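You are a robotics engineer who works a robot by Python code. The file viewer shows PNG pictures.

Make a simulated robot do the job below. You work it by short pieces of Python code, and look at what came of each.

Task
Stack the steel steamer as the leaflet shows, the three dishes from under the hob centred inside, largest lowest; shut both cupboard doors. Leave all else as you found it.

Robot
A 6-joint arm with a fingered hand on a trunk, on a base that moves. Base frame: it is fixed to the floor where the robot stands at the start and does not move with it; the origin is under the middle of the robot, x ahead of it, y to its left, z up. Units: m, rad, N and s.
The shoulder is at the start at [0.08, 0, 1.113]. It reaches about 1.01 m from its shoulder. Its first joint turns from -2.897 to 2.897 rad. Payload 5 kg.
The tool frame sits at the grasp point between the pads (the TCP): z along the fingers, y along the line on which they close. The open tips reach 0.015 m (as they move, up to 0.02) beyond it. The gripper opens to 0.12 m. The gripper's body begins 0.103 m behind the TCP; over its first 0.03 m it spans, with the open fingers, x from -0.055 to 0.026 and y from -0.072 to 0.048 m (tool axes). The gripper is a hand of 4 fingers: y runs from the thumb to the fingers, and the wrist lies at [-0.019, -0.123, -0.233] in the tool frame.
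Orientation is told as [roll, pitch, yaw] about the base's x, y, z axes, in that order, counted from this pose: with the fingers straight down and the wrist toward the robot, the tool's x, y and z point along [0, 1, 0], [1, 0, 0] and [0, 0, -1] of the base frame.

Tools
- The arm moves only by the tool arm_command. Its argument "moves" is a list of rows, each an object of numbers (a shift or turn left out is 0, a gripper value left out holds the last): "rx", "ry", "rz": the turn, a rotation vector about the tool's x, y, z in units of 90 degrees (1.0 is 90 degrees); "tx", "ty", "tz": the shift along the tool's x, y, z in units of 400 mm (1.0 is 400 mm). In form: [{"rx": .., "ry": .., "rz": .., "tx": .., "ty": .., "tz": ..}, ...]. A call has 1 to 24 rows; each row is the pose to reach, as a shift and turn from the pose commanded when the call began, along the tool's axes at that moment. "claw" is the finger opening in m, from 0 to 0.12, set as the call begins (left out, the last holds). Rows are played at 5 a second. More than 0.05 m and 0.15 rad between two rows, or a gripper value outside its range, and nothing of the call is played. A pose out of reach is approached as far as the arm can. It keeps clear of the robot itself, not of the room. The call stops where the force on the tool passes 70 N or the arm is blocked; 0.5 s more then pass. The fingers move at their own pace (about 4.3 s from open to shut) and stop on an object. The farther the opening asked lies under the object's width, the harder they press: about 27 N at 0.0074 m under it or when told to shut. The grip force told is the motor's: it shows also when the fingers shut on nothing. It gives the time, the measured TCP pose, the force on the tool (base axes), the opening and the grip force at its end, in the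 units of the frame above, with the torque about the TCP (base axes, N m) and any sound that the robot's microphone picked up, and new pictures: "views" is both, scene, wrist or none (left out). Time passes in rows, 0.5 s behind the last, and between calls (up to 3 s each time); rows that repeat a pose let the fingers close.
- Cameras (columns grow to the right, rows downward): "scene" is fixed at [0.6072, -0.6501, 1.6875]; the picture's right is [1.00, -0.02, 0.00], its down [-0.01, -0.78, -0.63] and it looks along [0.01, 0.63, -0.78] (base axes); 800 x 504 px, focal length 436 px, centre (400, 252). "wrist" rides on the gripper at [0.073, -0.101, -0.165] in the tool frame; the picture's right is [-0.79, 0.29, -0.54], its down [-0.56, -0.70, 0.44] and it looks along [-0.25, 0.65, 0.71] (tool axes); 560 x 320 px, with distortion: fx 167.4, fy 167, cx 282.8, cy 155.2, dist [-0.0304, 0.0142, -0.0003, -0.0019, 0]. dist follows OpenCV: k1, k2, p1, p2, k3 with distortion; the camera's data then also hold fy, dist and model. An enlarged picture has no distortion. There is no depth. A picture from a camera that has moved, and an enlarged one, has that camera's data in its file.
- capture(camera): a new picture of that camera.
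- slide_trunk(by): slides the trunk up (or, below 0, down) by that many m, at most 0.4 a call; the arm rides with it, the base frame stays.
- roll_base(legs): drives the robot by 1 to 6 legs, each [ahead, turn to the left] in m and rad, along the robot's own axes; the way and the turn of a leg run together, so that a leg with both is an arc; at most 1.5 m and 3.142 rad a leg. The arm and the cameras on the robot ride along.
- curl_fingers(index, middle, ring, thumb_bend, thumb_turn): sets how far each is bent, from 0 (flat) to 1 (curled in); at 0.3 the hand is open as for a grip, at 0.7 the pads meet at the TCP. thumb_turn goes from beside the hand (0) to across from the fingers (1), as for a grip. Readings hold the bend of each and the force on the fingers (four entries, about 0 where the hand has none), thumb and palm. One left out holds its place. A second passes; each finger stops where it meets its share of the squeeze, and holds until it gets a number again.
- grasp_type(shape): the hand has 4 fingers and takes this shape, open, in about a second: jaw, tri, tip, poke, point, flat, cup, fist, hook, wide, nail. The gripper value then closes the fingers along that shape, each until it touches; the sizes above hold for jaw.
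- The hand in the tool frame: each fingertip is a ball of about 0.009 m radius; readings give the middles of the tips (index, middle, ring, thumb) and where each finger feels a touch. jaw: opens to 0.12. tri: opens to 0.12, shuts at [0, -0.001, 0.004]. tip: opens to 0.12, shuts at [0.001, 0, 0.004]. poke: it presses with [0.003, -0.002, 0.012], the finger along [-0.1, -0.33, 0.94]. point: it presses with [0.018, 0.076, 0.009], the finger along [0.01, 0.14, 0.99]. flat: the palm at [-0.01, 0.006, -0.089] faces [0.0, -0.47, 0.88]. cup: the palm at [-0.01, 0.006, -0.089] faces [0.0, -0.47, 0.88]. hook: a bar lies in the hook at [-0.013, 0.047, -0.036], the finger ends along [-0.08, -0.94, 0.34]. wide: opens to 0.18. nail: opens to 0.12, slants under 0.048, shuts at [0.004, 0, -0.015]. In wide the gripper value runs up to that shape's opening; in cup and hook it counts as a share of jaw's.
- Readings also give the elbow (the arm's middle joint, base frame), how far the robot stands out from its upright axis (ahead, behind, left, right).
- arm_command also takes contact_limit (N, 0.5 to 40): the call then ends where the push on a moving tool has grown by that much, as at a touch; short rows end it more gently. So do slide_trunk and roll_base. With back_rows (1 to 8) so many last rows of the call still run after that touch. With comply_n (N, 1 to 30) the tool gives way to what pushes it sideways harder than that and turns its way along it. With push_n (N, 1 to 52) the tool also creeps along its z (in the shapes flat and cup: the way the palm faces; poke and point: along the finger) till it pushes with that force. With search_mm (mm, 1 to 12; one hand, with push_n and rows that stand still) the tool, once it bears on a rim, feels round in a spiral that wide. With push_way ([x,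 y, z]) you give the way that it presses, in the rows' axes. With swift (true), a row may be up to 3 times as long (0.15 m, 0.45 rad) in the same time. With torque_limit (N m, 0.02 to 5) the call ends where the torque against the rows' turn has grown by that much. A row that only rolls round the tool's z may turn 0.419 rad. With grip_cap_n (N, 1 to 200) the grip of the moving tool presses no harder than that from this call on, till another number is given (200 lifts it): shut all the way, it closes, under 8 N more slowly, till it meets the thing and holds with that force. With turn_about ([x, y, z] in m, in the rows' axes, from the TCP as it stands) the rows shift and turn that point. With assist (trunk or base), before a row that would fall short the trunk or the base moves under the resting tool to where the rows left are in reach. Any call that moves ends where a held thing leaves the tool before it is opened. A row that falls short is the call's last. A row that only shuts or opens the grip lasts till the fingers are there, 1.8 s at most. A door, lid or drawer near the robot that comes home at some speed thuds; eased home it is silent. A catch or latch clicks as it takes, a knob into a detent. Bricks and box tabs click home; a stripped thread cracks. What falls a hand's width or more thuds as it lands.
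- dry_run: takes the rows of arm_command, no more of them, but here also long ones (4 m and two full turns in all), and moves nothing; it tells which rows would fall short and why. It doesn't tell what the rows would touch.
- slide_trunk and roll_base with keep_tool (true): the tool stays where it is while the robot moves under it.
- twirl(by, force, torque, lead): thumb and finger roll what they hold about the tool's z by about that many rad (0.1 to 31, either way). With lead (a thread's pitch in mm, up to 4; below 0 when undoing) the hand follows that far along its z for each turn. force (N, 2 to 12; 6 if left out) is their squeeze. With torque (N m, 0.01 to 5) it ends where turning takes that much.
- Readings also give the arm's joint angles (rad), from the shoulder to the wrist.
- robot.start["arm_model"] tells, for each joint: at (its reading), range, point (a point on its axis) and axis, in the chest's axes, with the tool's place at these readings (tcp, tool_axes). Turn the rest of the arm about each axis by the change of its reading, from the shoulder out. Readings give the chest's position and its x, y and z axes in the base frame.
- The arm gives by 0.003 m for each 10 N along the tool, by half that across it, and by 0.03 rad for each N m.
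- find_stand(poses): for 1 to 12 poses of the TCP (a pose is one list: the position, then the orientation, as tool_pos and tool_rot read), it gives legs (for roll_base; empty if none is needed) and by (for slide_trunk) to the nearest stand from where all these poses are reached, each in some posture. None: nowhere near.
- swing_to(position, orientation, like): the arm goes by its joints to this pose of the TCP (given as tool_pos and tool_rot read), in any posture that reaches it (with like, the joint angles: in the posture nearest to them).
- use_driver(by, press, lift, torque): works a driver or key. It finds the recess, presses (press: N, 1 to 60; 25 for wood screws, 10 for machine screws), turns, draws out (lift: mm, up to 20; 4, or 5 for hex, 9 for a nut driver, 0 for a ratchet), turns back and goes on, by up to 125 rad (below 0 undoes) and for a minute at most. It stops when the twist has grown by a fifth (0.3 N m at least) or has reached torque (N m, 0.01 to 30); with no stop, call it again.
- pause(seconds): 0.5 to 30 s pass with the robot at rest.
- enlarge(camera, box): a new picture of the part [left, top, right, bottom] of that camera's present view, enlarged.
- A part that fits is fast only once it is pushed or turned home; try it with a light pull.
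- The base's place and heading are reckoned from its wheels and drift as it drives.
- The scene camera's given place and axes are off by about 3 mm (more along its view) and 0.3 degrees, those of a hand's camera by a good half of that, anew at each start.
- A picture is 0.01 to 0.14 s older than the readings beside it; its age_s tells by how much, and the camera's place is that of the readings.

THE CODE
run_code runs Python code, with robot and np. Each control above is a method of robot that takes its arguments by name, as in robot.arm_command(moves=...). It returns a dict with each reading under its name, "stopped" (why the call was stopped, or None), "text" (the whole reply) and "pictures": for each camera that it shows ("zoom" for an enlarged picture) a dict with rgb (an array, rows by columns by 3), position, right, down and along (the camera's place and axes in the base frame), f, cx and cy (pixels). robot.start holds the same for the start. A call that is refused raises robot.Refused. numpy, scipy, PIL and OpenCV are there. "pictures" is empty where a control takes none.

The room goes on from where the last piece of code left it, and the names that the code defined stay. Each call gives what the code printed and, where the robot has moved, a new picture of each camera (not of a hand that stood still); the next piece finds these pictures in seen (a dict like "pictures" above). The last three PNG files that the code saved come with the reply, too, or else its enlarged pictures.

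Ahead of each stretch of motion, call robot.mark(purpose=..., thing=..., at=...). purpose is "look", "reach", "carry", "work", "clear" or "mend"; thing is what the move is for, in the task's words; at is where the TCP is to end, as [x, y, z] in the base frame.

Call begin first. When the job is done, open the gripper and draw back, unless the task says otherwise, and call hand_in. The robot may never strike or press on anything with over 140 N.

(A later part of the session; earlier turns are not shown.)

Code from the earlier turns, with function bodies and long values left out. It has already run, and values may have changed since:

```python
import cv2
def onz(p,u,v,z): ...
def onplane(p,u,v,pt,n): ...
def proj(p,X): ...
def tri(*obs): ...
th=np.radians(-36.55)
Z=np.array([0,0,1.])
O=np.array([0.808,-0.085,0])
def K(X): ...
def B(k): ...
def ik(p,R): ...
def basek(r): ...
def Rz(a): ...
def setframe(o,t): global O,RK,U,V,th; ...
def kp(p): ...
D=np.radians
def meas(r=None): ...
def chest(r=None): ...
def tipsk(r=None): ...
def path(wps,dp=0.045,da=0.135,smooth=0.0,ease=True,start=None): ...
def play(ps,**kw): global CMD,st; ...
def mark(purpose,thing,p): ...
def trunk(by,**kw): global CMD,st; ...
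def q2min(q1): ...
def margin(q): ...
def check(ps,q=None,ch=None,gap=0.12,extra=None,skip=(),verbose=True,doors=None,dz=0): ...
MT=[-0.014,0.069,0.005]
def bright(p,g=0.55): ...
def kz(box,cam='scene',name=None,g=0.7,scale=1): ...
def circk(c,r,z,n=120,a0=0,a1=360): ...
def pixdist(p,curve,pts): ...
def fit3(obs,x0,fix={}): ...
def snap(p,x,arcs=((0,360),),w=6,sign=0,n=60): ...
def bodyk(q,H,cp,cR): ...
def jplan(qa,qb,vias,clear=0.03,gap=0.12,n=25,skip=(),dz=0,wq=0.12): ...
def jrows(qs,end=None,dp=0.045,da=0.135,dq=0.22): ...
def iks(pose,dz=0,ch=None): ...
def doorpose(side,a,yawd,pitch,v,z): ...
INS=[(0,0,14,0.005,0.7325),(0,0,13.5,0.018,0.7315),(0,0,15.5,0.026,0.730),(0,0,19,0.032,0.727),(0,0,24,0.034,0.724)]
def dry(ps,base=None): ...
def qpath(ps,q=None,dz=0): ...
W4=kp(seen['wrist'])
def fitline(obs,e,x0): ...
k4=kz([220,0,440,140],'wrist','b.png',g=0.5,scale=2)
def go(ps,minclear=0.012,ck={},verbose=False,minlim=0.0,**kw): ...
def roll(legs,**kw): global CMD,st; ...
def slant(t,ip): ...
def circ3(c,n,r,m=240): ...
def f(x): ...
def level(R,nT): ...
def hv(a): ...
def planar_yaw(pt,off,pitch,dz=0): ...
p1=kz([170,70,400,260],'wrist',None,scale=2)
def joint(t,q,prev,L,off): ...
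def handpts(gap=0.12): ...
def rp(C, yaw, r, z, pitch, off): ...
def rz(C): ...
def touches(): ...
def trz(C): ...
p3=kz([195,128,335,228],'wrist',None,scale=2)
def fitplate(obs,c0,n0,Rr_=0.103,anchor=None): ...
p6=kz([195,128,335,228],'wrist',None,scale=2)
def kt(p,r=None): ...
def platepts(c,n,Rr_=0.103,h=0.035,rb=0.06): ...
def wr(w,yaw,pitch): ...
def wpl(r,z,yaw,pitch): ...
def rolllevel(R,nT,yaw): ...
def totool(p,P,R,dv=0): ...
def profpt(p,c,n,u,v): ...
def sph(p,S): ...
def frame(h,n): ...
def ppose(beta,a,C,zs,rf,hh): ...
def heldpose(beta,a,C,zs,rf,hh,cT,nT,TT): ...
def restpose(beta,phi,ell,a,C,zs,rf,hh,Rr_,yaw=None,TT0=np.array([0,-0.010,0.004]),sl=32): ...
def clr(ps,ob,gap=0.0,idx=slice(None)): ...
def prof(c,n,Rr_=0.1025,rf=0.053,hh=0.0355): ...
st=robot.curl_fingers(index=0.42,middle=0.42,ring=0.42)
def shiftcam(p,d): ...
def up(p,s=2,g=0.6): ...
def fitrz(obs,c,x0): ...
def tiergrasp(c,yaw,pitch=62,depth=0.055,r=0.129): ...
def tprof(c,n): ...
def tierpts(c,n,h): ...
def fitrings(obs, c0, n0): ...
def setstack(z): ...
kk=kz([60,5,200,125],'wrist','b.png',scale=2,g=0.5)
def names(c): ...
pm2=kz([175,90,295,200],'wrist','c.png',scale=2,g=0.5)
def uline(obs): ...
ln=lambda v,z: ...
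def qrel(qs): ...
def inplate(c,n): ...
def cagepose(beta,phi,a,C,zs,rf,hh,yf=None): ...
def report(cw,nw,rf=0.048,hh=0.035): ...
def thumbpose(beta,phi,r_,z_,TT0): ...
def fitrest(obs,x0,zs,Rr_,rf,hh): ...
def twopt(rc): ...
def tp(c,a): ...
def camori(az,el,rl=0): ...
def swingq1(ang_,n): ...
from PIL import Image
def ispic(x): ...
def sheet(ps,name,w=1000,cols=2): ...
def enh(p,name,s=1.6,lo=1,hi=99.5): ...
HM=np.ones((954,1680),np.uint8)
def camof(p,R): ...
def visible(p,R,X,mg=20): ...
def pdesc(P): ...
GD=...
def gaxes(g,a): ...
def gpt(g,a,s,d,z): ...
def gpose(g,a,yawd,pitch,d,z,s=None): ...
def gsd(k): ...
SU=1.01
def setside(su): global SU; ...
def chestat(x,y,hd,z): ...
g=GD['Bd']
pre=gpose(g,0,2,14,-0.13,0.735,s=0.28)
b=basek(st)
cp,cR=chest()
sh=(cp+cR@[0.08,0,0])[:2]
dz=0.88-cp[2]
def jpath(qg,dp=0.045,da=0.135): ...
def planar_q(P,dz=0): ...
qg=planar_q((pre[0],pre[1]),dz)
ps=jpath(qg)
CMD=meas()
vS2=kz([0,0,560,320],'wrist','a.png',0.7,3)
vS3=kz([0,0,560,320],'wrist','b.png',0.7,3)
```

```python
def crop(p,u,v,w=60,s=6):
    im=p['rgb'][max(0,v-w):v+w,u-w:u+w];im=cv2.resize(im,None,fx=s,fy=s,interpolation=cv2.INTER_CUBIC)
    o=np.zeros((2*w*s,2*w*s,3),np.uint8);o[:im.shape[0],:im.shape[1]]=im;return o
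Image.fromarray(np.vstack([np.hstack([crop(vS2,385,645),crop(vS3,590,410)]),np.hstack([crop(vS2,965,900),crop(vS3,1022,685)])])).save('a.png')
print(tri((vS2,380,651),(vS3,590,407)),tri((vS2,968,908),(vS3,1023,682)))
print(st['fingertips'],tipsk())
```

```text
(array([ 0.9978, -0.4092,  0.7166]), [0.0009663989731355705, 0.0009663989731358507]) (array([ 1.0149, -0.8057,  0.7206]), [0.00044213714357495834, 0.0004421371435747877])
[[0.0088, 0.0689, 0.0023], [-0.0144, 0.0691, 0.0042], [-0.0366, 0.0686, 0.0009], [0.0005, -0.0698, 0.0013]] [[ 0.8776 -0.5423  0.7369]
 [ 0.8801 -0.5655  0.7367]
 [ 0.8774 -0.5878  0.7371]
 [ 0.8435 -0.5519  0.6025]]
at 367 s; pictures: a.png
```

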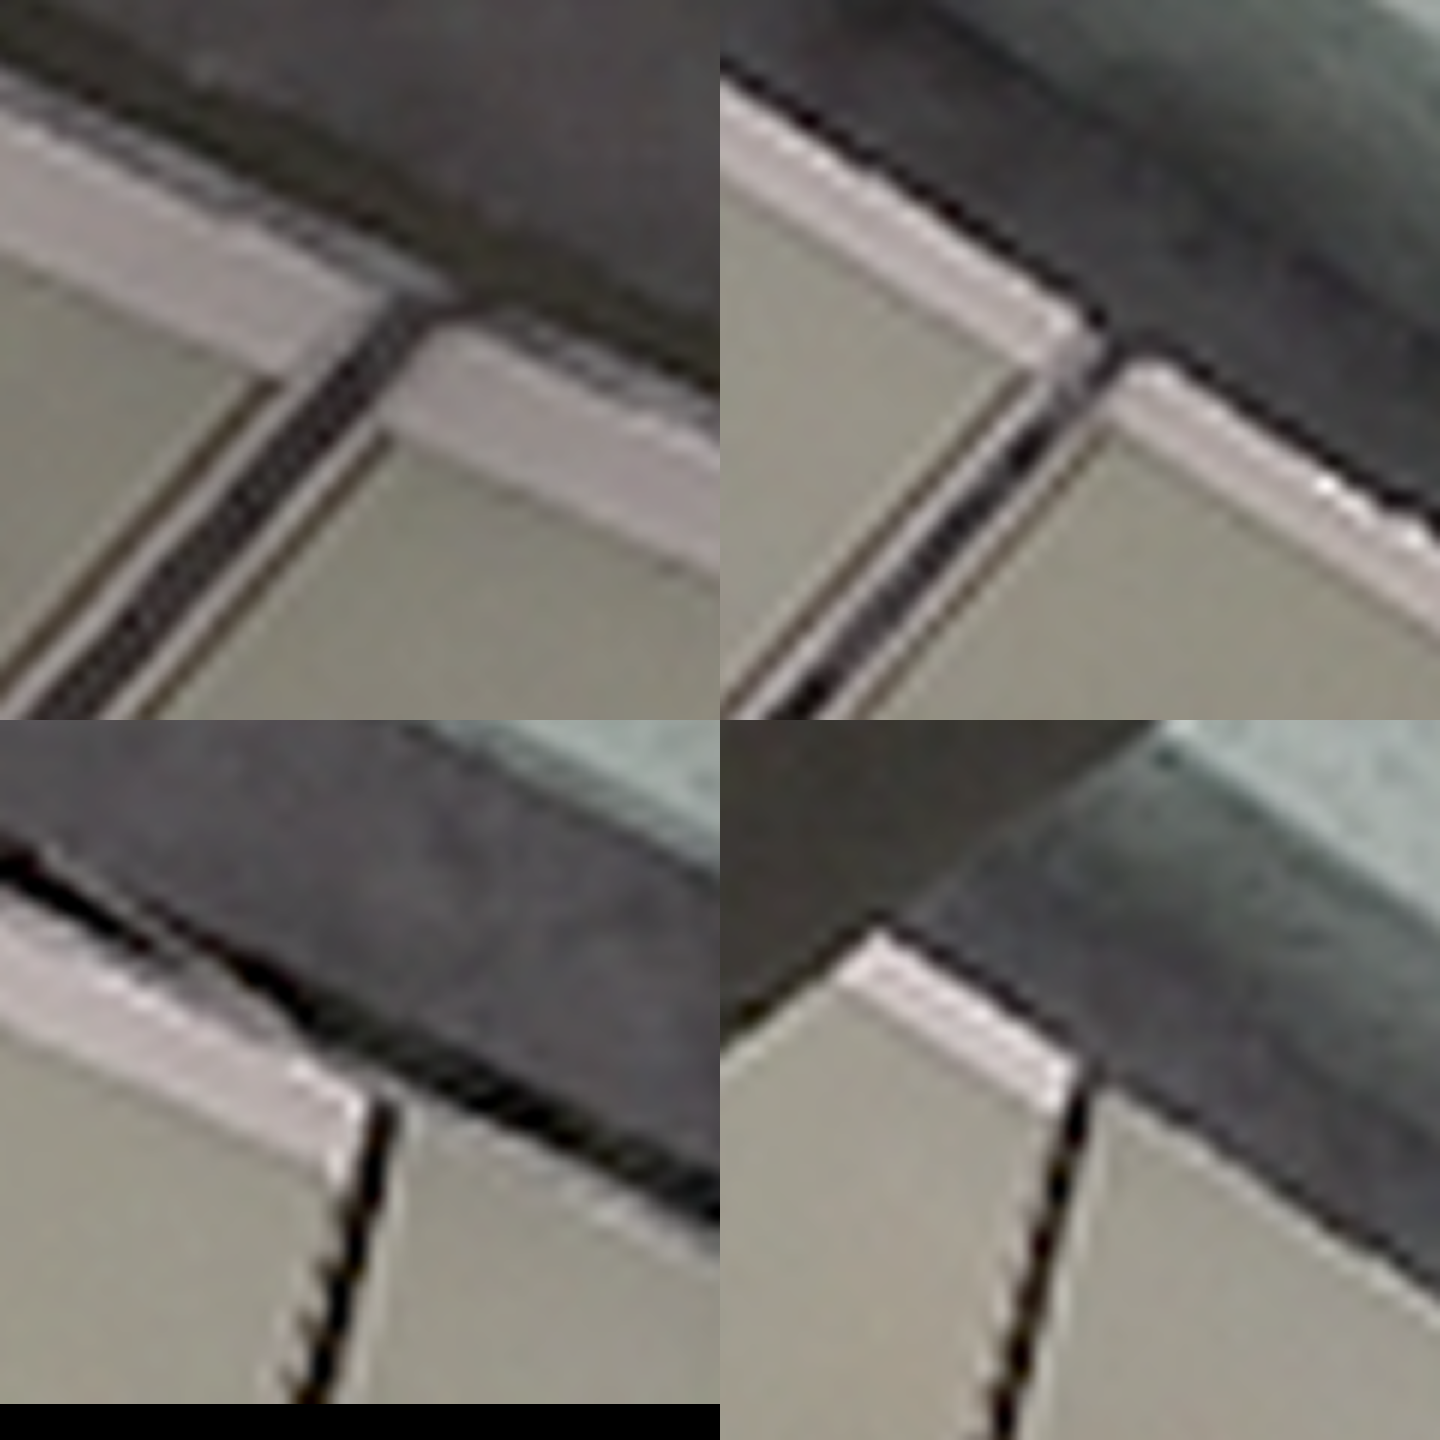

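```python
cA,eA=tri((vS2,389.7,655.8),(vS3,595.3,420.8));cB,eB=tri((vS2,960.8,917.5),(vS3,1017.8,691.3))
print(cA,eA,cB,eB,'dir',np.degrees(np.arctan2(*(cA-cB)[[1,0]]))-90,'len',np.linalg.norm(cA-cB))
for (u,v) in[(0,480),(200,569),(600,753),(900,889)]: print('glass top line',onz(vS2,u,v,(cA[2]+cB[2])/2))
b=basek(st);print('az now',np.degrees(np.arctan2(cA[1]-b[1],cA[0]-b[0])),np.degrees(np.arctan2(cB[1]-b[1],cB[0]-b[0])),'before',np.degrees(np.arctan2(-0.445-b[1],1.01-b[0])),np.degrees(np.arctan2(-0.842-b[1],1.01-b[0])))
nrm=np.cross(cA-cB,Z);nrm/=np.linalg.norm(nrm);print(nrm)
print('alu top',onplane(vS3,601,410,cA,nrm),onplane(vS3,1020.5,681.5,cA,nrm))
print('worktop lower edge',onplane(vS2,500,601,cA-0.016*nrm,nrm),onplane(vS3,600,343,cA-0.016*nrm,nrm))
```

```text
[ 1.0097 -0.4129  0.7145] [0.0005182597680468318, 0.0005182597680469682] [ 1.0207 -0.8075  0.713 ] [0.0008632065873330844, 0.000863206587332966] dir 1.5849813797563428 len 0.3947617477973586
glass top line [ 1.008  -0.2495  0.7138]
glass top line [ 1.0134 -0.3236  0.7138]
glass top line [ 1.0129 -0.5289  0.7138]
glass top line [ 1.0183 -0.7495  0.7138]
az now 10.507429570516276 -11.573610242343628 before 8.728492360087037 -13.562458627915351
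[ 0.9996  0.0277 -0.    ]
alu top [ 1.0097 -0.4118  0.7227] [ 1.0207 -0.809   0.7217]
worktop lower edge [ 0.9945 -0.4394  0.7584] [ 0.993  -0.3882  0.7552]
at 367 s; pictures: none, as the robot has not moved
```

```python
def turnframe(deg,shift=(0,0)):
    b=basek(st);bB=B([b[0],b[1],0]);t_=th+D(deg);setframe(bB-Rz(t_)@[b[0]+shift[0],b[1]+shift[1],0],t_)
FR_before=(O.copy(),th)
cAb,cBb=B(cA),B(cB);turnframe(1.75);print(K(cAb),K(cBb),np.degrees(basek(st)[2]))
setside(1.014);GD['Bd']['H'][1]=-0.841
CMD=meas();print(pdesc(CMD));cp,cR=chest();sh=(cp+cR@[0.08,0,0])[:2];print(sh)
yaw0=np.degrees(np.arctan2(CMD[1][1,2],CMD[1][0,2]));s_B=(CMD[0]+CMD[1]@MT)[1]+0.841;print(yaw0,s_B)
ps=path([gpose(g,0,yaw0,14,-0.035,0.7335,s_B)])
mark('reach','door of the next cupboard (search for the third dish)',gpose(g,0,yaw0,24,0.034,0.724,s_B)[0])
go(ps,claw=0.12)
hzz=kz([215,95,345,190],'wrist','a.png',0.6,2);print(tipsk())
```

```text
[ 1.015  -0.4437  0.7145] [ 1.0138 -0.8385  0.713 ] -0.48502370726109306
(array([ 0.8601, -0.5779,  0.6706]), 'yaw -0.2 pitch 76.1', 'x', array([ 0.,  1., -0.]))
[ 0.0828 -0.5979]
-0.21585654818597397 0.24915756495684405
rows 4 clear 0.024 lim 0.72 step 0.16 every row is in reach
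t 368.3 stop: None | p [ 0.9572 -0.5757  0.6701] err mm [-0.3  2.   2.3] deg [-0.14  0.03  0.21] F [ 0.2  0.9 -0.2] T [-0.01  0.    0.01] gap 0.1122 grip 0.0 ff [0.0, 0.0, 0.0, 0.0, 0.0, 0.0] q [-0.016, 0.653, 0.0, 1.11, 0.003, 0.209, -0.005] chest z 0.8796
   > joints allow a turn about the tool's z of: [0.0, 0.0]
[[ 0.9761 -0.5668  0.7364]
 [ 0.978  -0.59    0.7362]
 [ 0.9747 -0.6122  0.7365]
 [ 0.9415 -0.5754  0.6021]]
at 368 s; pictures: scene, wrist, a.png
```

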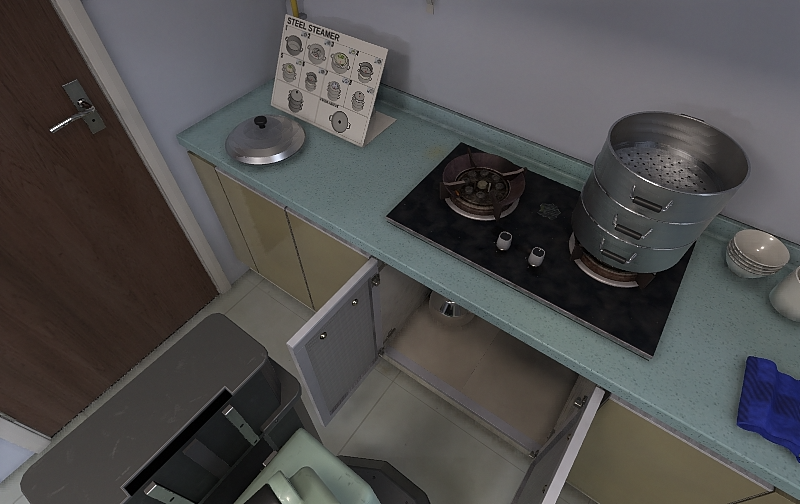

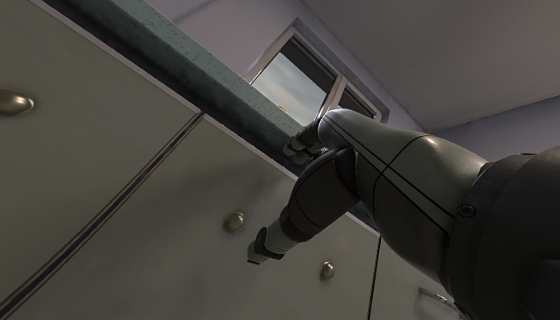

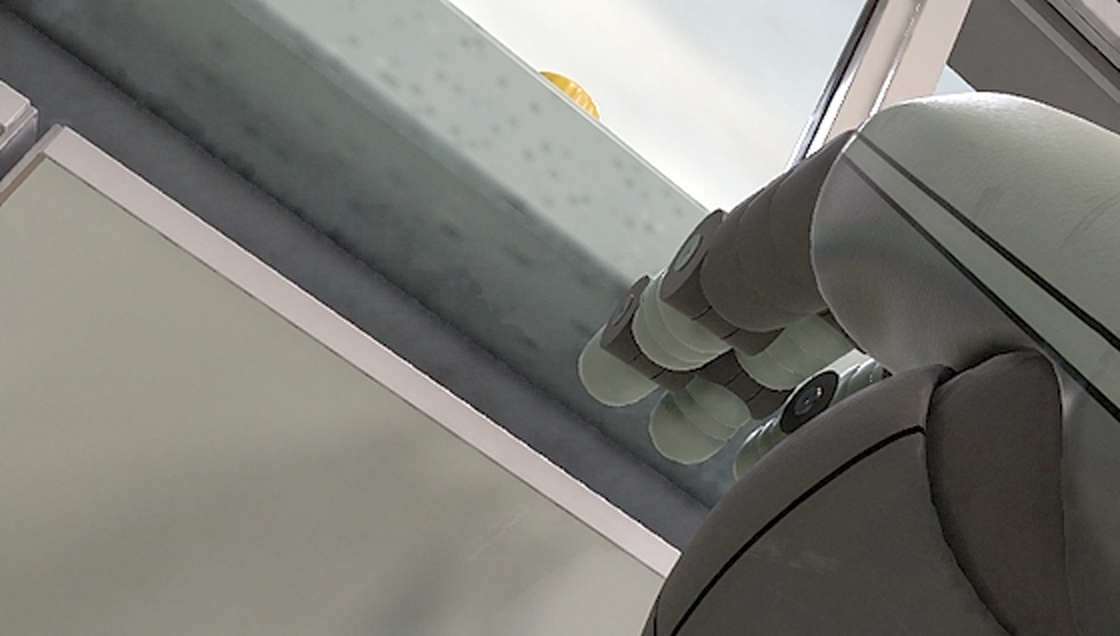

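```python
wn=kp(seen['wrist']);print('stud',onplane(wn,235,222,[SU,0,0],[1,0,0]),'edge',onplane(hzz,400,357,[SU,0,0],[1,0,0]),'worktop',onplane(hzz,500,190,[SU-0.016,0,0],[1,0,0]))
def gseq(g,seq,s,y0=0): return [gpose(g,a,y+y0,p,d,z,s) for a,y,p,d,z in seq]
ps=path(gseq(g,INS,s_B,yaw0),dp=0.006,da=0.03)
go(ps,minclear=-0.006,contact_limit=10)
print(tipsk());hzz=kz([215,95,345,190],'wrist','a.png',0.6,2)
```

```text
stud [ 1.014  -0.5603  0.6159] edge [ 1.014  -0.5314  0.7229] worktop [ 0.998  -0.5284  0.7674]
rows 17 clear -0.004 lim 0.66 step 0.06 every row is in reach
t 374.7 stop: None | p [ 1.0143 -0.5759  0.6625] err mm [-1.1  1.8 -0.5] deg [ 0.5  -1.67  0.14] F [-6.1 -0.4 -3.9] T [ 0.24 -1.05 -0.07] gap 0.1117 grip 0.2 ff [10.6, 16.7, 0.5, 0.0, 0.0, 0.0] q [-0.017, 0.831, 0.0, 0.862, 0.066, 0.134, -0.059] chest z 0.8795
   > touch: [[0.0085, 0.062, -0.006], [-0.0135, 0.0854, -0.0518], [-0.0356, 0.0634, -0.0049], -]
   > joints allow a turn about the tool's z of: [0.0, 0.0]
[[ 1.0443 -0.5689  0.727 ]
 [ 1.0445 -0.5904  0.723 ]
 [ 1.0412 -0.6119  0.7278]
 [ 0.989  -0.5748  0.5974]]
at 375 s; pictures: scene, wrist, a.png
```

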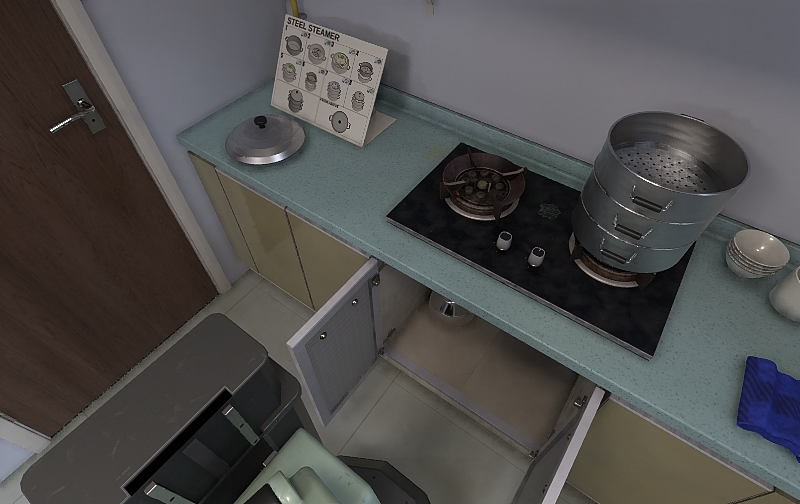

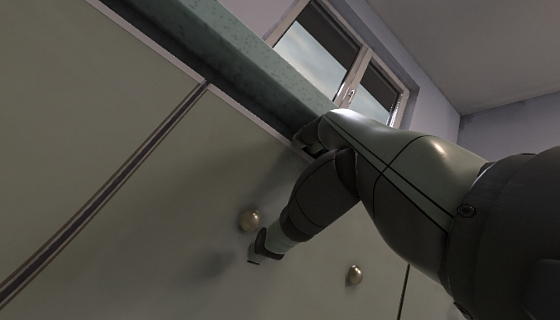

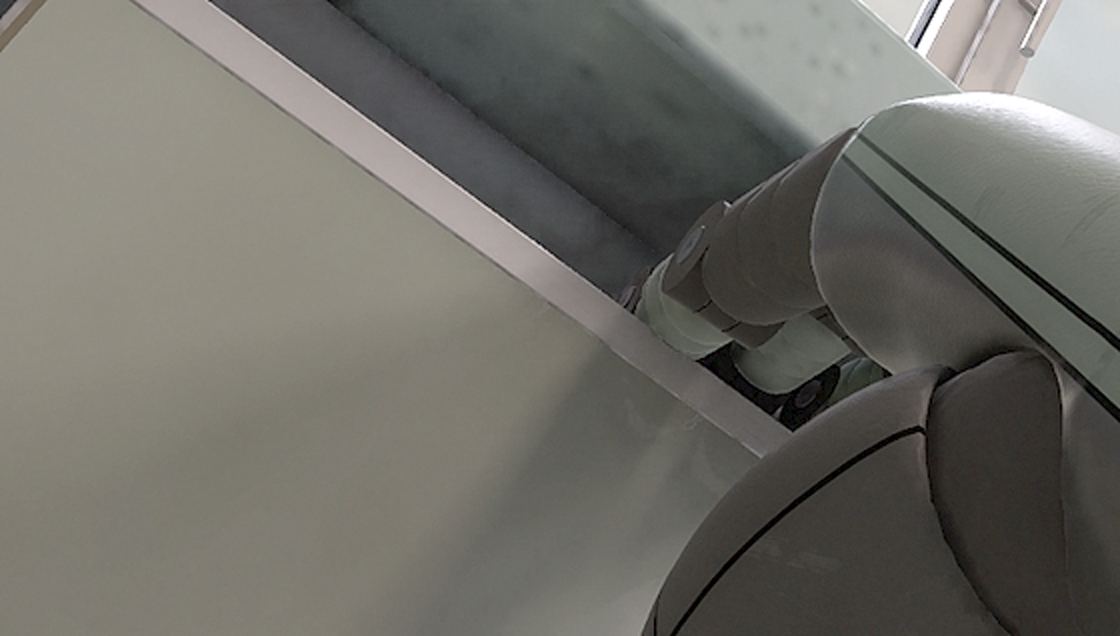

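```python
WPs=[(1.5,0,25.5,0.034,0.723),(3,0,29,0.034,0.7225),(5,0.3,33,0.034,0.722),(8,1,39,0.035,0.721)]
ps=path(gseq(g,WPs,s_B,yaw0),dp=0.008,da=0.04)
mark('work','door of the next cupboard (search for the third dish)',gpose(g,85,15,60,0.05,0.704,s_B)[0])
go(ps,minclear=-0.03,contact_limit=22)
print(tipsk());hzz=kz([0,0,560,320],'wrist','a.png',0.6,2)
```

```text
rows 9 clear -0.009 lim 0.88 step 0.42 every row is in reach
t 376.8 stop: stopped in row 5: the force on the tool changed by as much as was asked; the commanded pose now lies on the row's line, as far along as the tool got | p [ 1.0041 -0.575   0.6599] err mm [ 37.6   1.  -10.6] deg [  1.13 -11.11  -0.53] F [12.8 -0.5 -4.1] T [ 0.24 -0.57  0.2 ] gap 0.1141 grip 0.0 ff [19.5, 57.5, 10.7, 0.0, 0.0, 0.0] q [-0.014, 0.798, 0.0, 0.998, 0.024, -0.065, -0.007] chest z 0.8788
   > touch: [[0.0091, 0.0621, -0.0147], [-0.014, 0.0849, -0.0541], [-0.0358, 0.0684, -0.0055], -]
   > joints allow a turn about the tool's z of: [0.0, 0.0]
   > stopped in row 5: the force on the tool changed by as much as was asked; the commanded pose now lies on the row's line, as far along as the tool got
[[ 1.0405 -0.5684  0.7272]
 [ 1.0413 -0.59    0.7183]
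 [ 1.0381 -0.6118  0.7251]
 [ 0.9726 -0.5736  0.5976]]
at 377 s; pictures: scene, wrist, a.png
```

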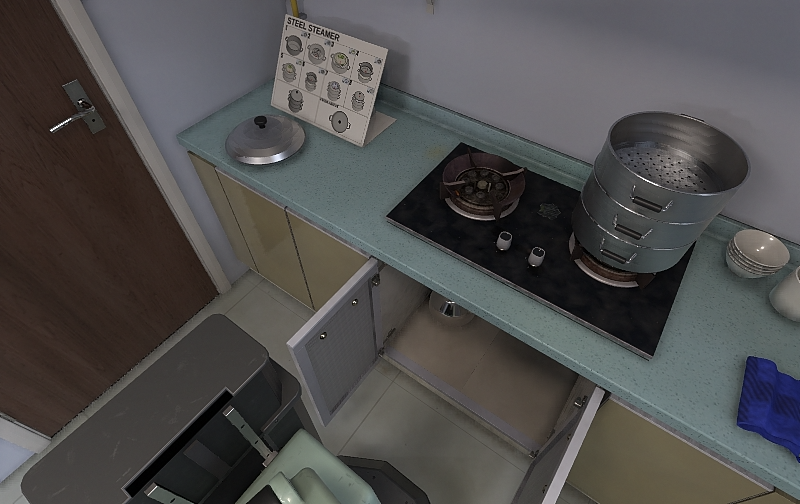

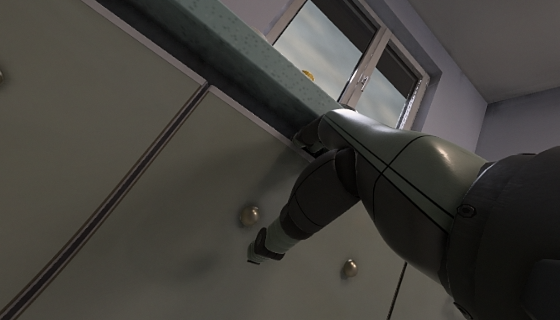

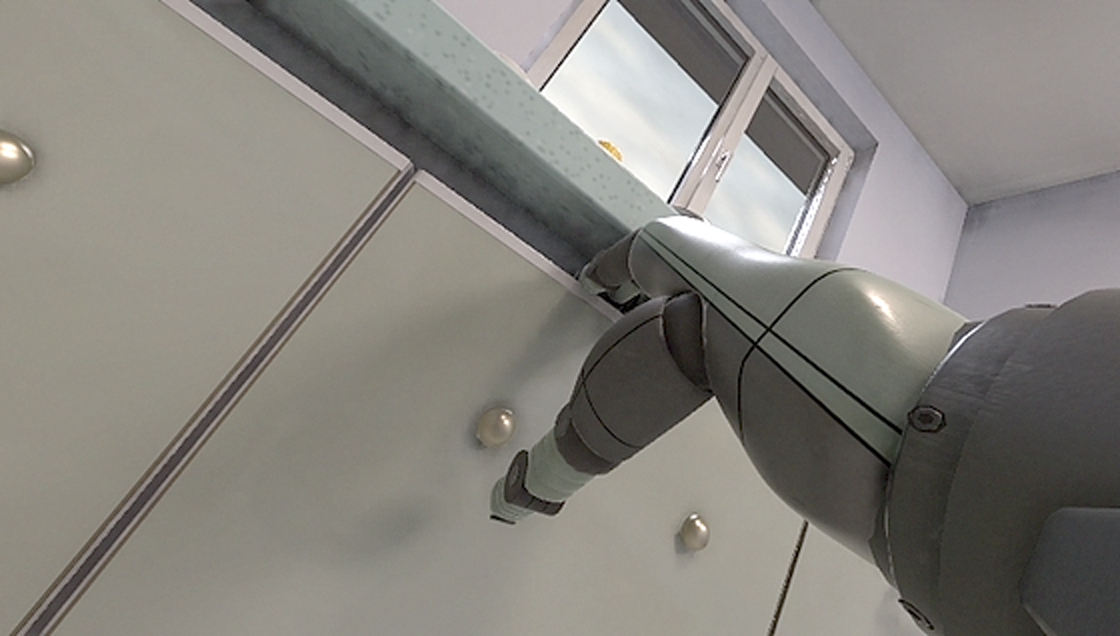

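```python
CMD=meas()
ps=[(CMD[0]+np.array([-0.002*i,0,0]),CMD[1]) for i in range(1,9)]
play(ps,contact_limit=12)
print(tipsk());hzz=kz([150,40,350,200],'wrist','a.png',0.6,2)
```

```text
t 378.1 stop: stopped in row 4: the force on the tool changed by as much as was asked; the commanded pose now lies on the row's line, as far along as the tool got | p [ 1.0074 -0.574   0.6605] err mm [19.4  1.   0.6] deg [ 0.44 -0.99  0.34] F [13.8 -1.7 -4.4] T [ 0.04 -1.04  0.04] gap 0.1126 grip 0.1 ff [18.4, 70.6, 15.0, 0.0, 0.0, 0.0] q [-0.016, 0.803, 0.0, 0.976, 0.082, -0.028, -0.058] chest z 0.8787
   > touch: [[0.0071, 0.0673, -0.0056], [-0.0141, 0.0852, -0.054], [-0.0369, 0.0672, -0.0049], -]
   > joints allow a turn about the tool's z of: [0.0, 0.0]
   > stopped in row 4: the force on the tool changed by as much as was asked; the commanded pose now lies on the row's line, as far along as the tool got
[[ 1.0417 -0.5671  0.7256]
 [ 1.0427 -0.5889  0.719 ]
 [ 1.0398 -0.611   0.7255]
 [ 0.977  -0.5723  0.5977]]
at 378 s; pictures: scene, wrist, a.png
```

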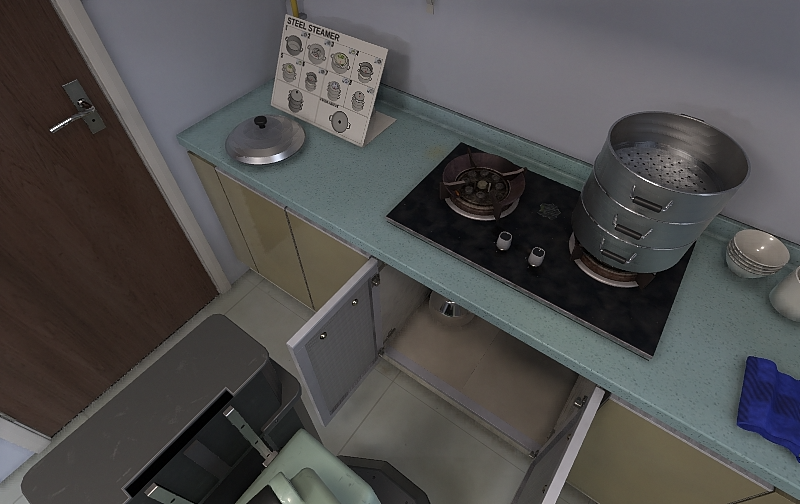

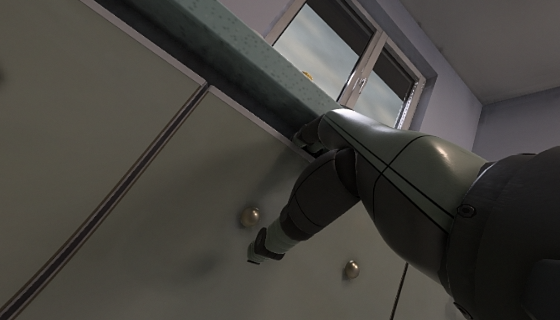

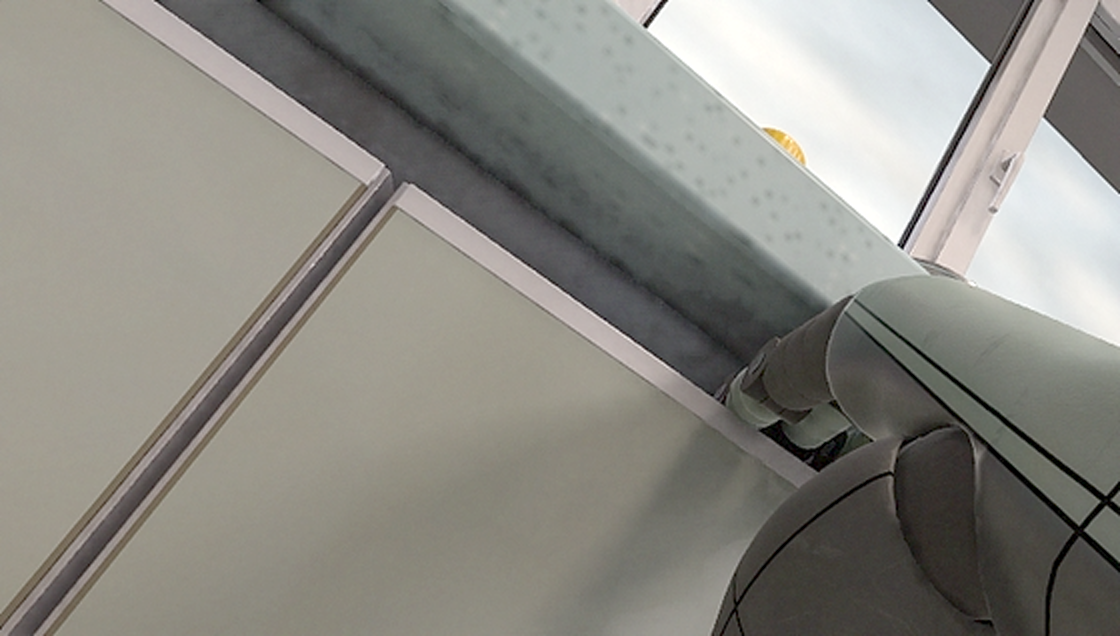

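```python
CMD=meas()
OUT=[(0,0,23.5,0.0345,0.7235)]+INS[3::-1]
ps=path(gseq(g,OUT[:3],s_B+0.003,yaw0),dp=0.006,da=0.04)
mark('clear','door of the next cupboard',gpose(g,0,yaw0,14,-0.10,0.735,s_B)[0])
go(ps,minclear=-0.01)
print(tipsk())
```

```text
rows 7 clear -0.007 lim 0.68 step 0.40 every row is in reach
t 380.6 stop: None | p [ 1.018  -0.5758  0.662 ] err mm [ 1.2 -1.1 -2.8] deg [-0.25  3.05  0.05] F [17.2 -3.8 -1.6] T [0.48 0.48 0.33] gap 0.1109 grip 0.1 ff [16.5, 29.7, 11.9, 0.0, 0.0, 0.0] q [-0.016, 0.857, 0.0, 0.766, 0.021, 0.272, -0.028] chest z 0.8788
   > touch: [[0.0105, 0.0562, -0.0177], [-0.0152, 0.0848, -0.0518], [-0.0362, 0.0608, -0.0056], -]
   > joints allow a turn about the tool's z of: [0.0, 0.0]
[[ 1.0431 -0.5671  0.7257]
 [ 1.0442 -0.5903  0.7233]
 [ 1.0412 -0.6105  0.7237]
 [ 0.997  -0.5756  0.5954]]
at 381 s; pictures: scene, wrist
```

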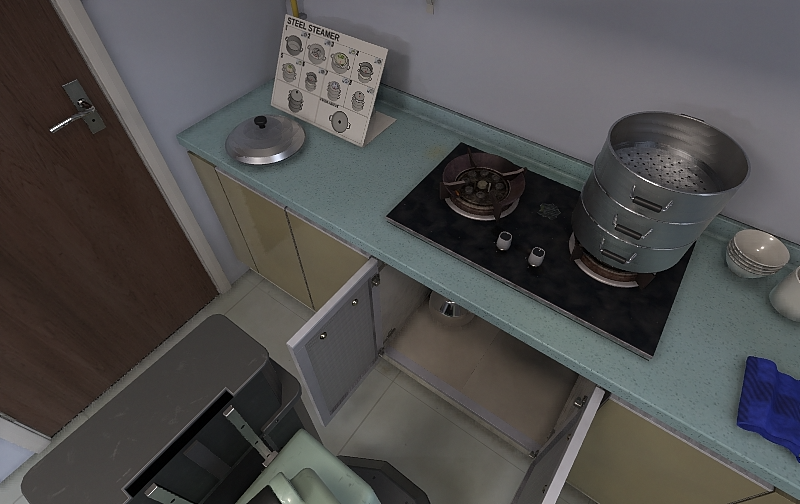

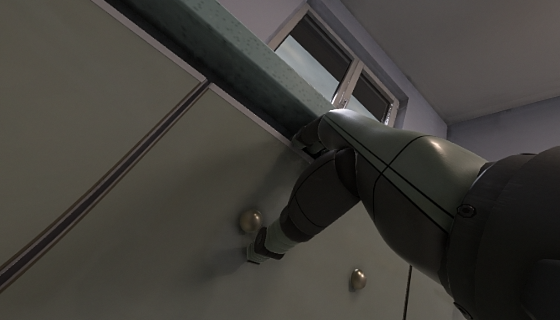

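```python
ps=path(gseq(g,[(0,0,12.5,0.0265,0.731),(0,0,10.5,0.019,0.7335),(0,0,11,0.005,0.734)],s_B+0.003,yaw0),dp=0.006,da=0.03,ease=False)
ok=go(ps,minclear=-0.01)
print(tipsk())
if ok and max(st['finger forces'])<8:
    go(path(gseq(g,[(0,0,12,-0.03,0.735),(0,0,14,-0.10,0.735)],s_B+0.003,yaw0),dp=0.03),minclear=-0.002)
```

```text
rows 6 clear -0.004 lim 0.53 step 0.16 every row is in reach
t 384.5 stop: None | p [ 1.0006 -0.5747  0.6669] err mm [-0.4  0.1 -0.3] deg [-0.44  2.56 -0.51] F [ 7.6  0.6 -2.7] T [ 0.17  0.29 -0.02] gap 0.1125 grip 0.2 ff [8.2, 10.6, 0.0, 0.0, 0.0, 0.0] q [-0.019, 0.803, 0.0, 0.815, 0.042, 0.361, -0.054] chest z 0.8788
   > touch: [[0.009, 0.0579, 0.0025], [-0.0139, 0.0891, -0.0317], -, -]
   > joints allow a turn about the tool's z of: [2.793, -2.618]
[[ 1.0209 -0.5679  0.7292]
 [ 1.0197 -0.5892  0.7362]
 [ 1.0173 -0.6104  0.7337]
 [ 0.9855 -0.5745  0.5987]]
at 385 s; pictures: scene, wrist
```

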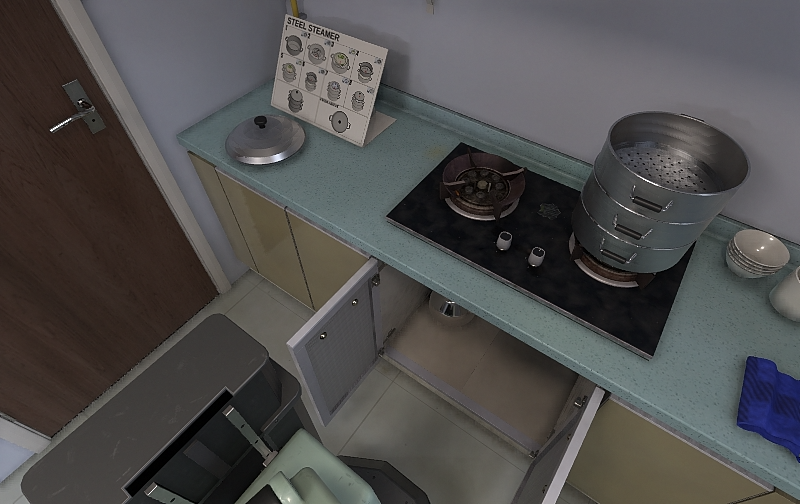

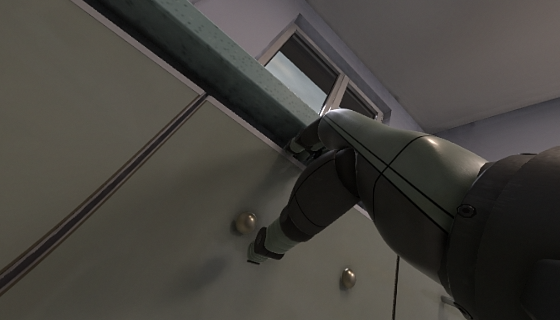

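```python
go(path(gseq(g,[(0,0,11.5,-0.02,0.734),(0,0,14,-0.10,0.734)],s_B+0.003,yaw0),dp=0.025),minclear=-0.004)
print(tipsk(),st['bend'])
vS4=kz([0,0,560,320],'wrist','a.png',0.6,3)
```

```text
rows 6 clear 0.006 lim 0.75 step 0.17 every row is in reach
t 388.5 stop: None | p [ 0.8921 -0.5757  0.6734] err mm [-0.4 -1.   5.1] deg [-0.99  1.6  -0.15] F [-0.3  0.6  0.1] T [ 0.03 -0.01  0.02] gap 0.1135 grip 0.0 ff [0.1, 0.0, 0.1, 0.0, 0.0, 0.0] q [-0.019, 0.475, 0.0, 1.456, 0.3, 0.017, -0.321] chest z 0.8806
   > out of reach, approached as far as the arm can: row 6 (row 6: the arm can't take that pose from this posture; short by 0.005 m and 0.0 rad)
   > joints allow a turn about the tool's z of: [0.0, 0.0]
[[ 0.9143 -0.5671  0.7369]
 [ 0.9155 -0.5879  0.7385]
 [ 0.9105 -0.6108  0.7405]
 [ 0.8746 -0.5763  0.6058]] [0.31, 0.3, 0.3, 0.34, 0.97]
at 389 s; pictures: scene, wrist, a.png
```

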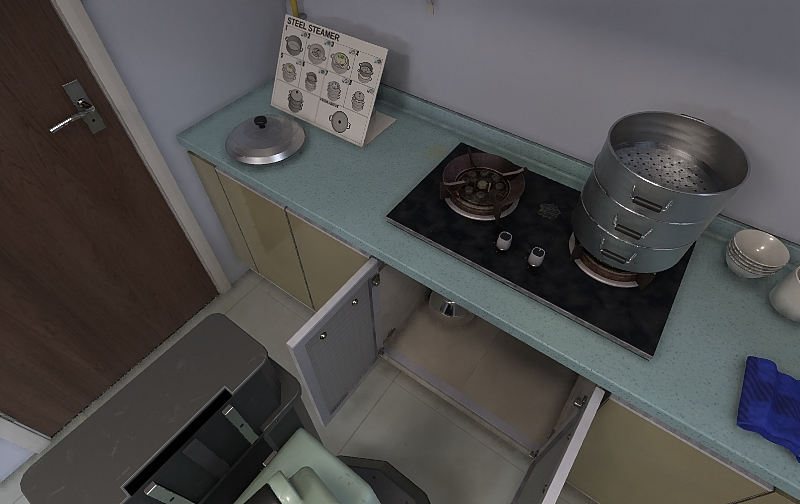

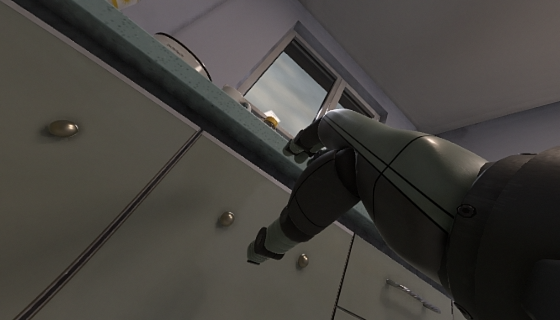

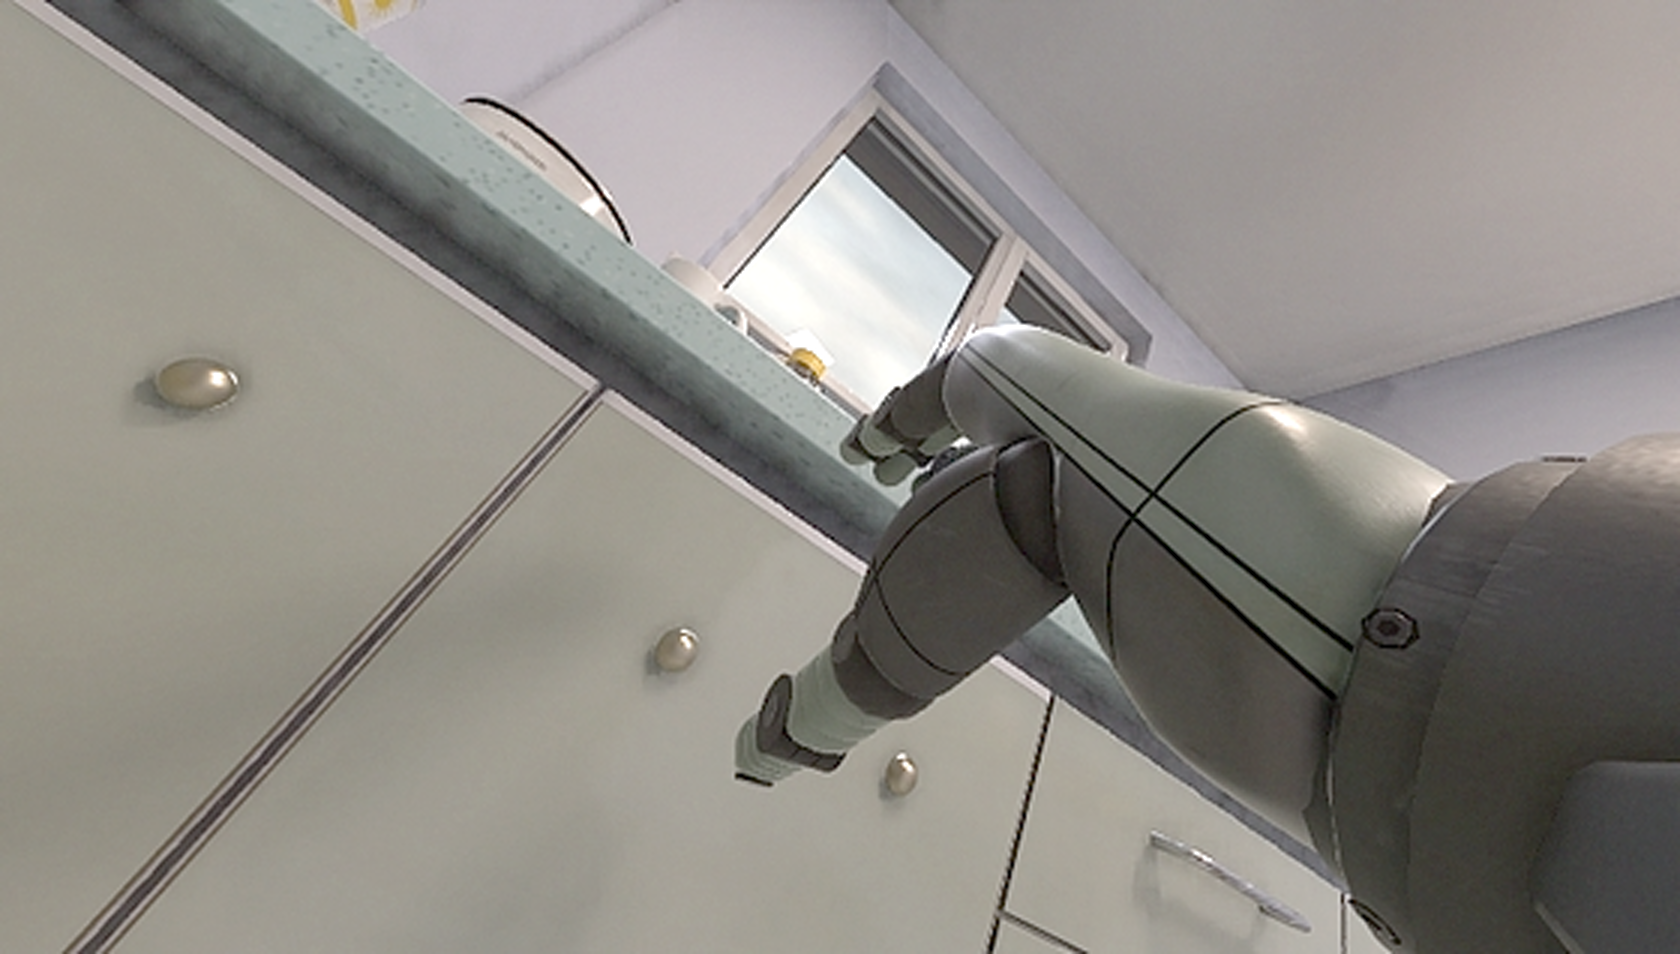

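```python
def vis_cam(c,X):
    c=dict(position=np.array(c['position']),right=c['right'],down=c['down'],along=c['along'],f=490,cx=840,cy=477)
    uv=proj(c,X);dz=(X-c['position'])@c['along'];mg=5
    ok=(dz>0)&(uv[:,0]>mg)&(uv[:,0]<1680-mg)&(uv[:,1]>mg)&(uv[:,1]<954-mg)
    o=np.zeros(len(X),bool);o[ok]=HM[uv[ok,1].astype(int),uv[ok,0].astype(int)]>0
    P=c['position']
    if P[1]<0.05:
        t=(0.06-P[1])/(X[:,1]-P[1]);Y=P+(X-P)*t[:,None];o&=(Y[:,2]<0.696)&(np.abs(Y[:,0])<0.32)
    return o
us=np.linspace(-0.3,0.3,13);vs_=np.linspace(0.55,0.1,6)
for z in(0.15,0.3,0.45,0.55,0.65,0.72):
    print('z',z)
    for v in vs_:
        X=np.array([(u,v,z) for u in us]);n=sum(vis_cam(c,X).astype(int) for c in(kk,pm2,p1,p3,p6,W4))
        print('   v %.2f'%v,''.join('.' if k==0 else str(k) for k in n))
print('hose',onplane(k4,203*1.12,(665-630)*1.12,[0,0.55,0],[0,1,0]),onplane(k4,425*1.12,(865-630)*1.12,[0,0.55,0],[0,1,0]))
enh(k4,'a.png',1.5)
```

```text
z 0.15
   v 0.55 2446666655552
   v 0.46 2344666655522
   v 0.37 2334466655222
   v 0.28 3333345664344
   v 0.19 3333334555554
   v 0.10 2333333333321
z 0.3
   v 0.55 2222246655552
   v 0.46 2222245555522
   v 0.37 2222234455422
   v 0.28 2222233355332
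   v 0.19 2222333333221
   v 0.10 1222333333311
z 0.45
   v 0.55 1111222234555
   v 0.46 1111222125555
   v 0.37 1111222114555
   v 0.28 1112222112455
   v 0.19 1112221112223
   v 0.10 1112221122122
z 0.55
   v 0.55 1111111212444
   v 0.46 1111111111245
   v 0.37 1111112111135
   v 0.28 1111112111114
   v 0.19 1111111111122
   v 0.10 1111121111111
z 0.65
   v 0.55 111111111.224
   v 0.46 11111111.1122
   v 0.37 11111111.1112
   v 0.28 1111111..1111
   v 0.19 1111111..1111
   v 0.10 .11111..11111
z 0.72
   v 0.55 ............2
   v 0.46 ...........11
   v 0.37 ...........11
   v 0.28 ...........11
   v 0.19 ...........11
   v 0.10 .............
hose [-0.3386  0.55    0.6958] [-0.0793  0.55    0.7012]
at 389 s; pictures: a.png
```

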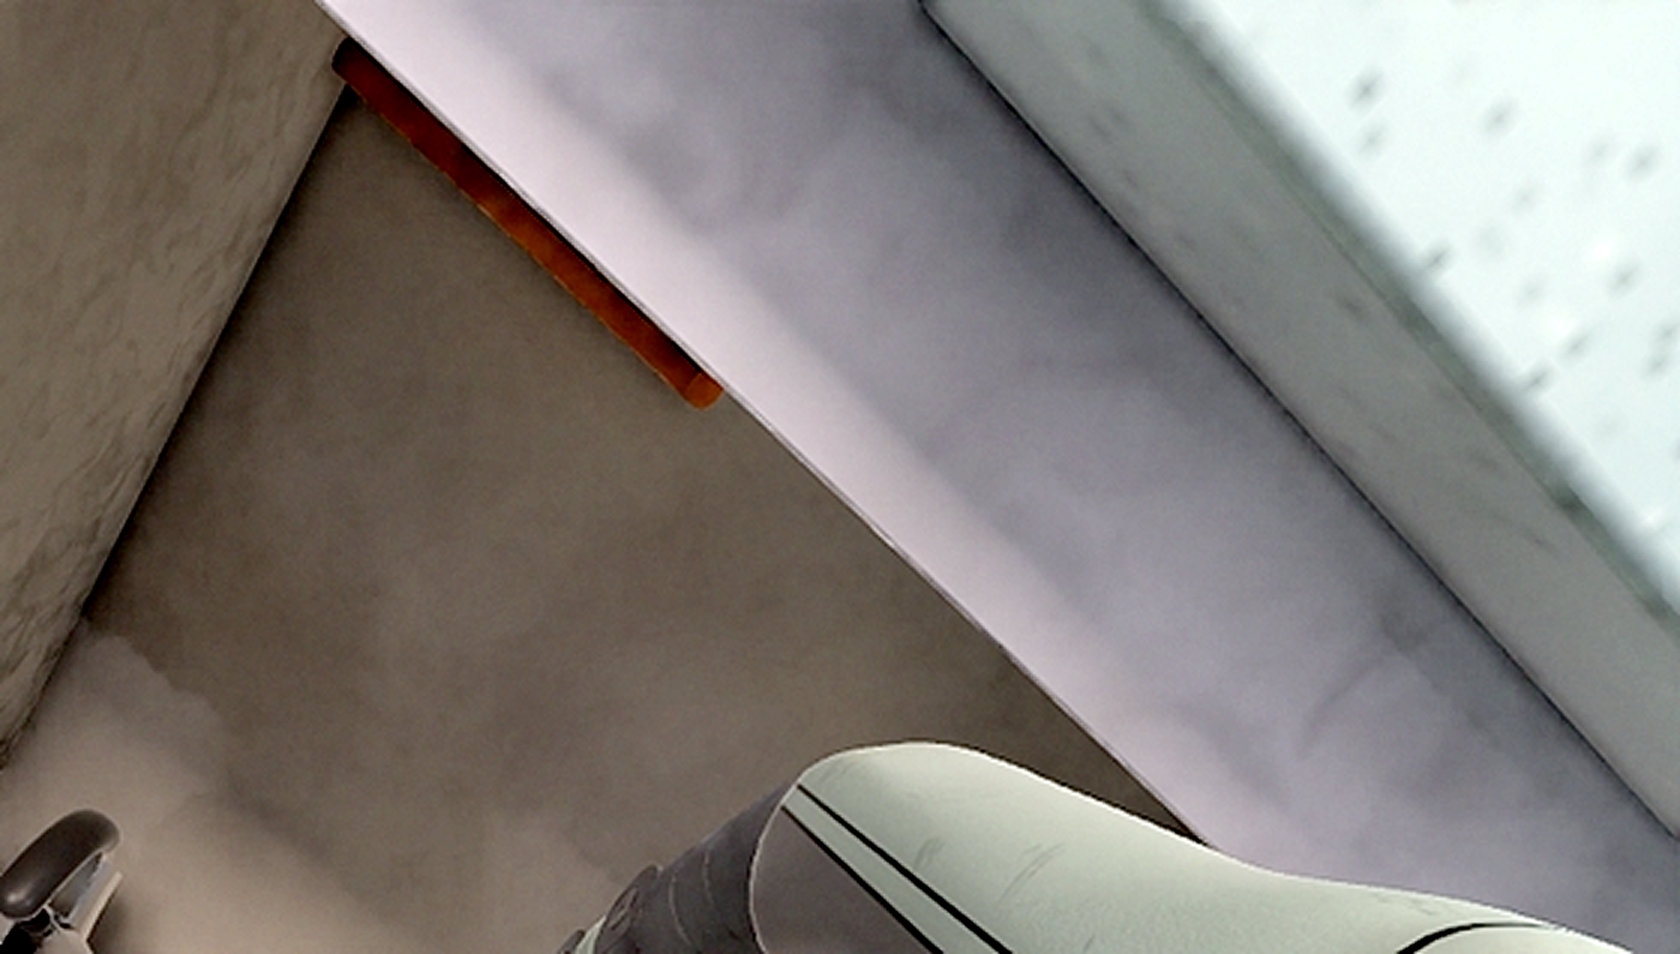

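```python
za=kz([560,370,680,470],'scene','a.png',0.6,2)
zb_=kz([170,135,400,310],'scene','b.png',0.6,2)
zc=kz([720,455,800,504],'scene','c.png',0.6,2)
```

```text
at 392 s; pictures: a.png, b.png, c.png
```

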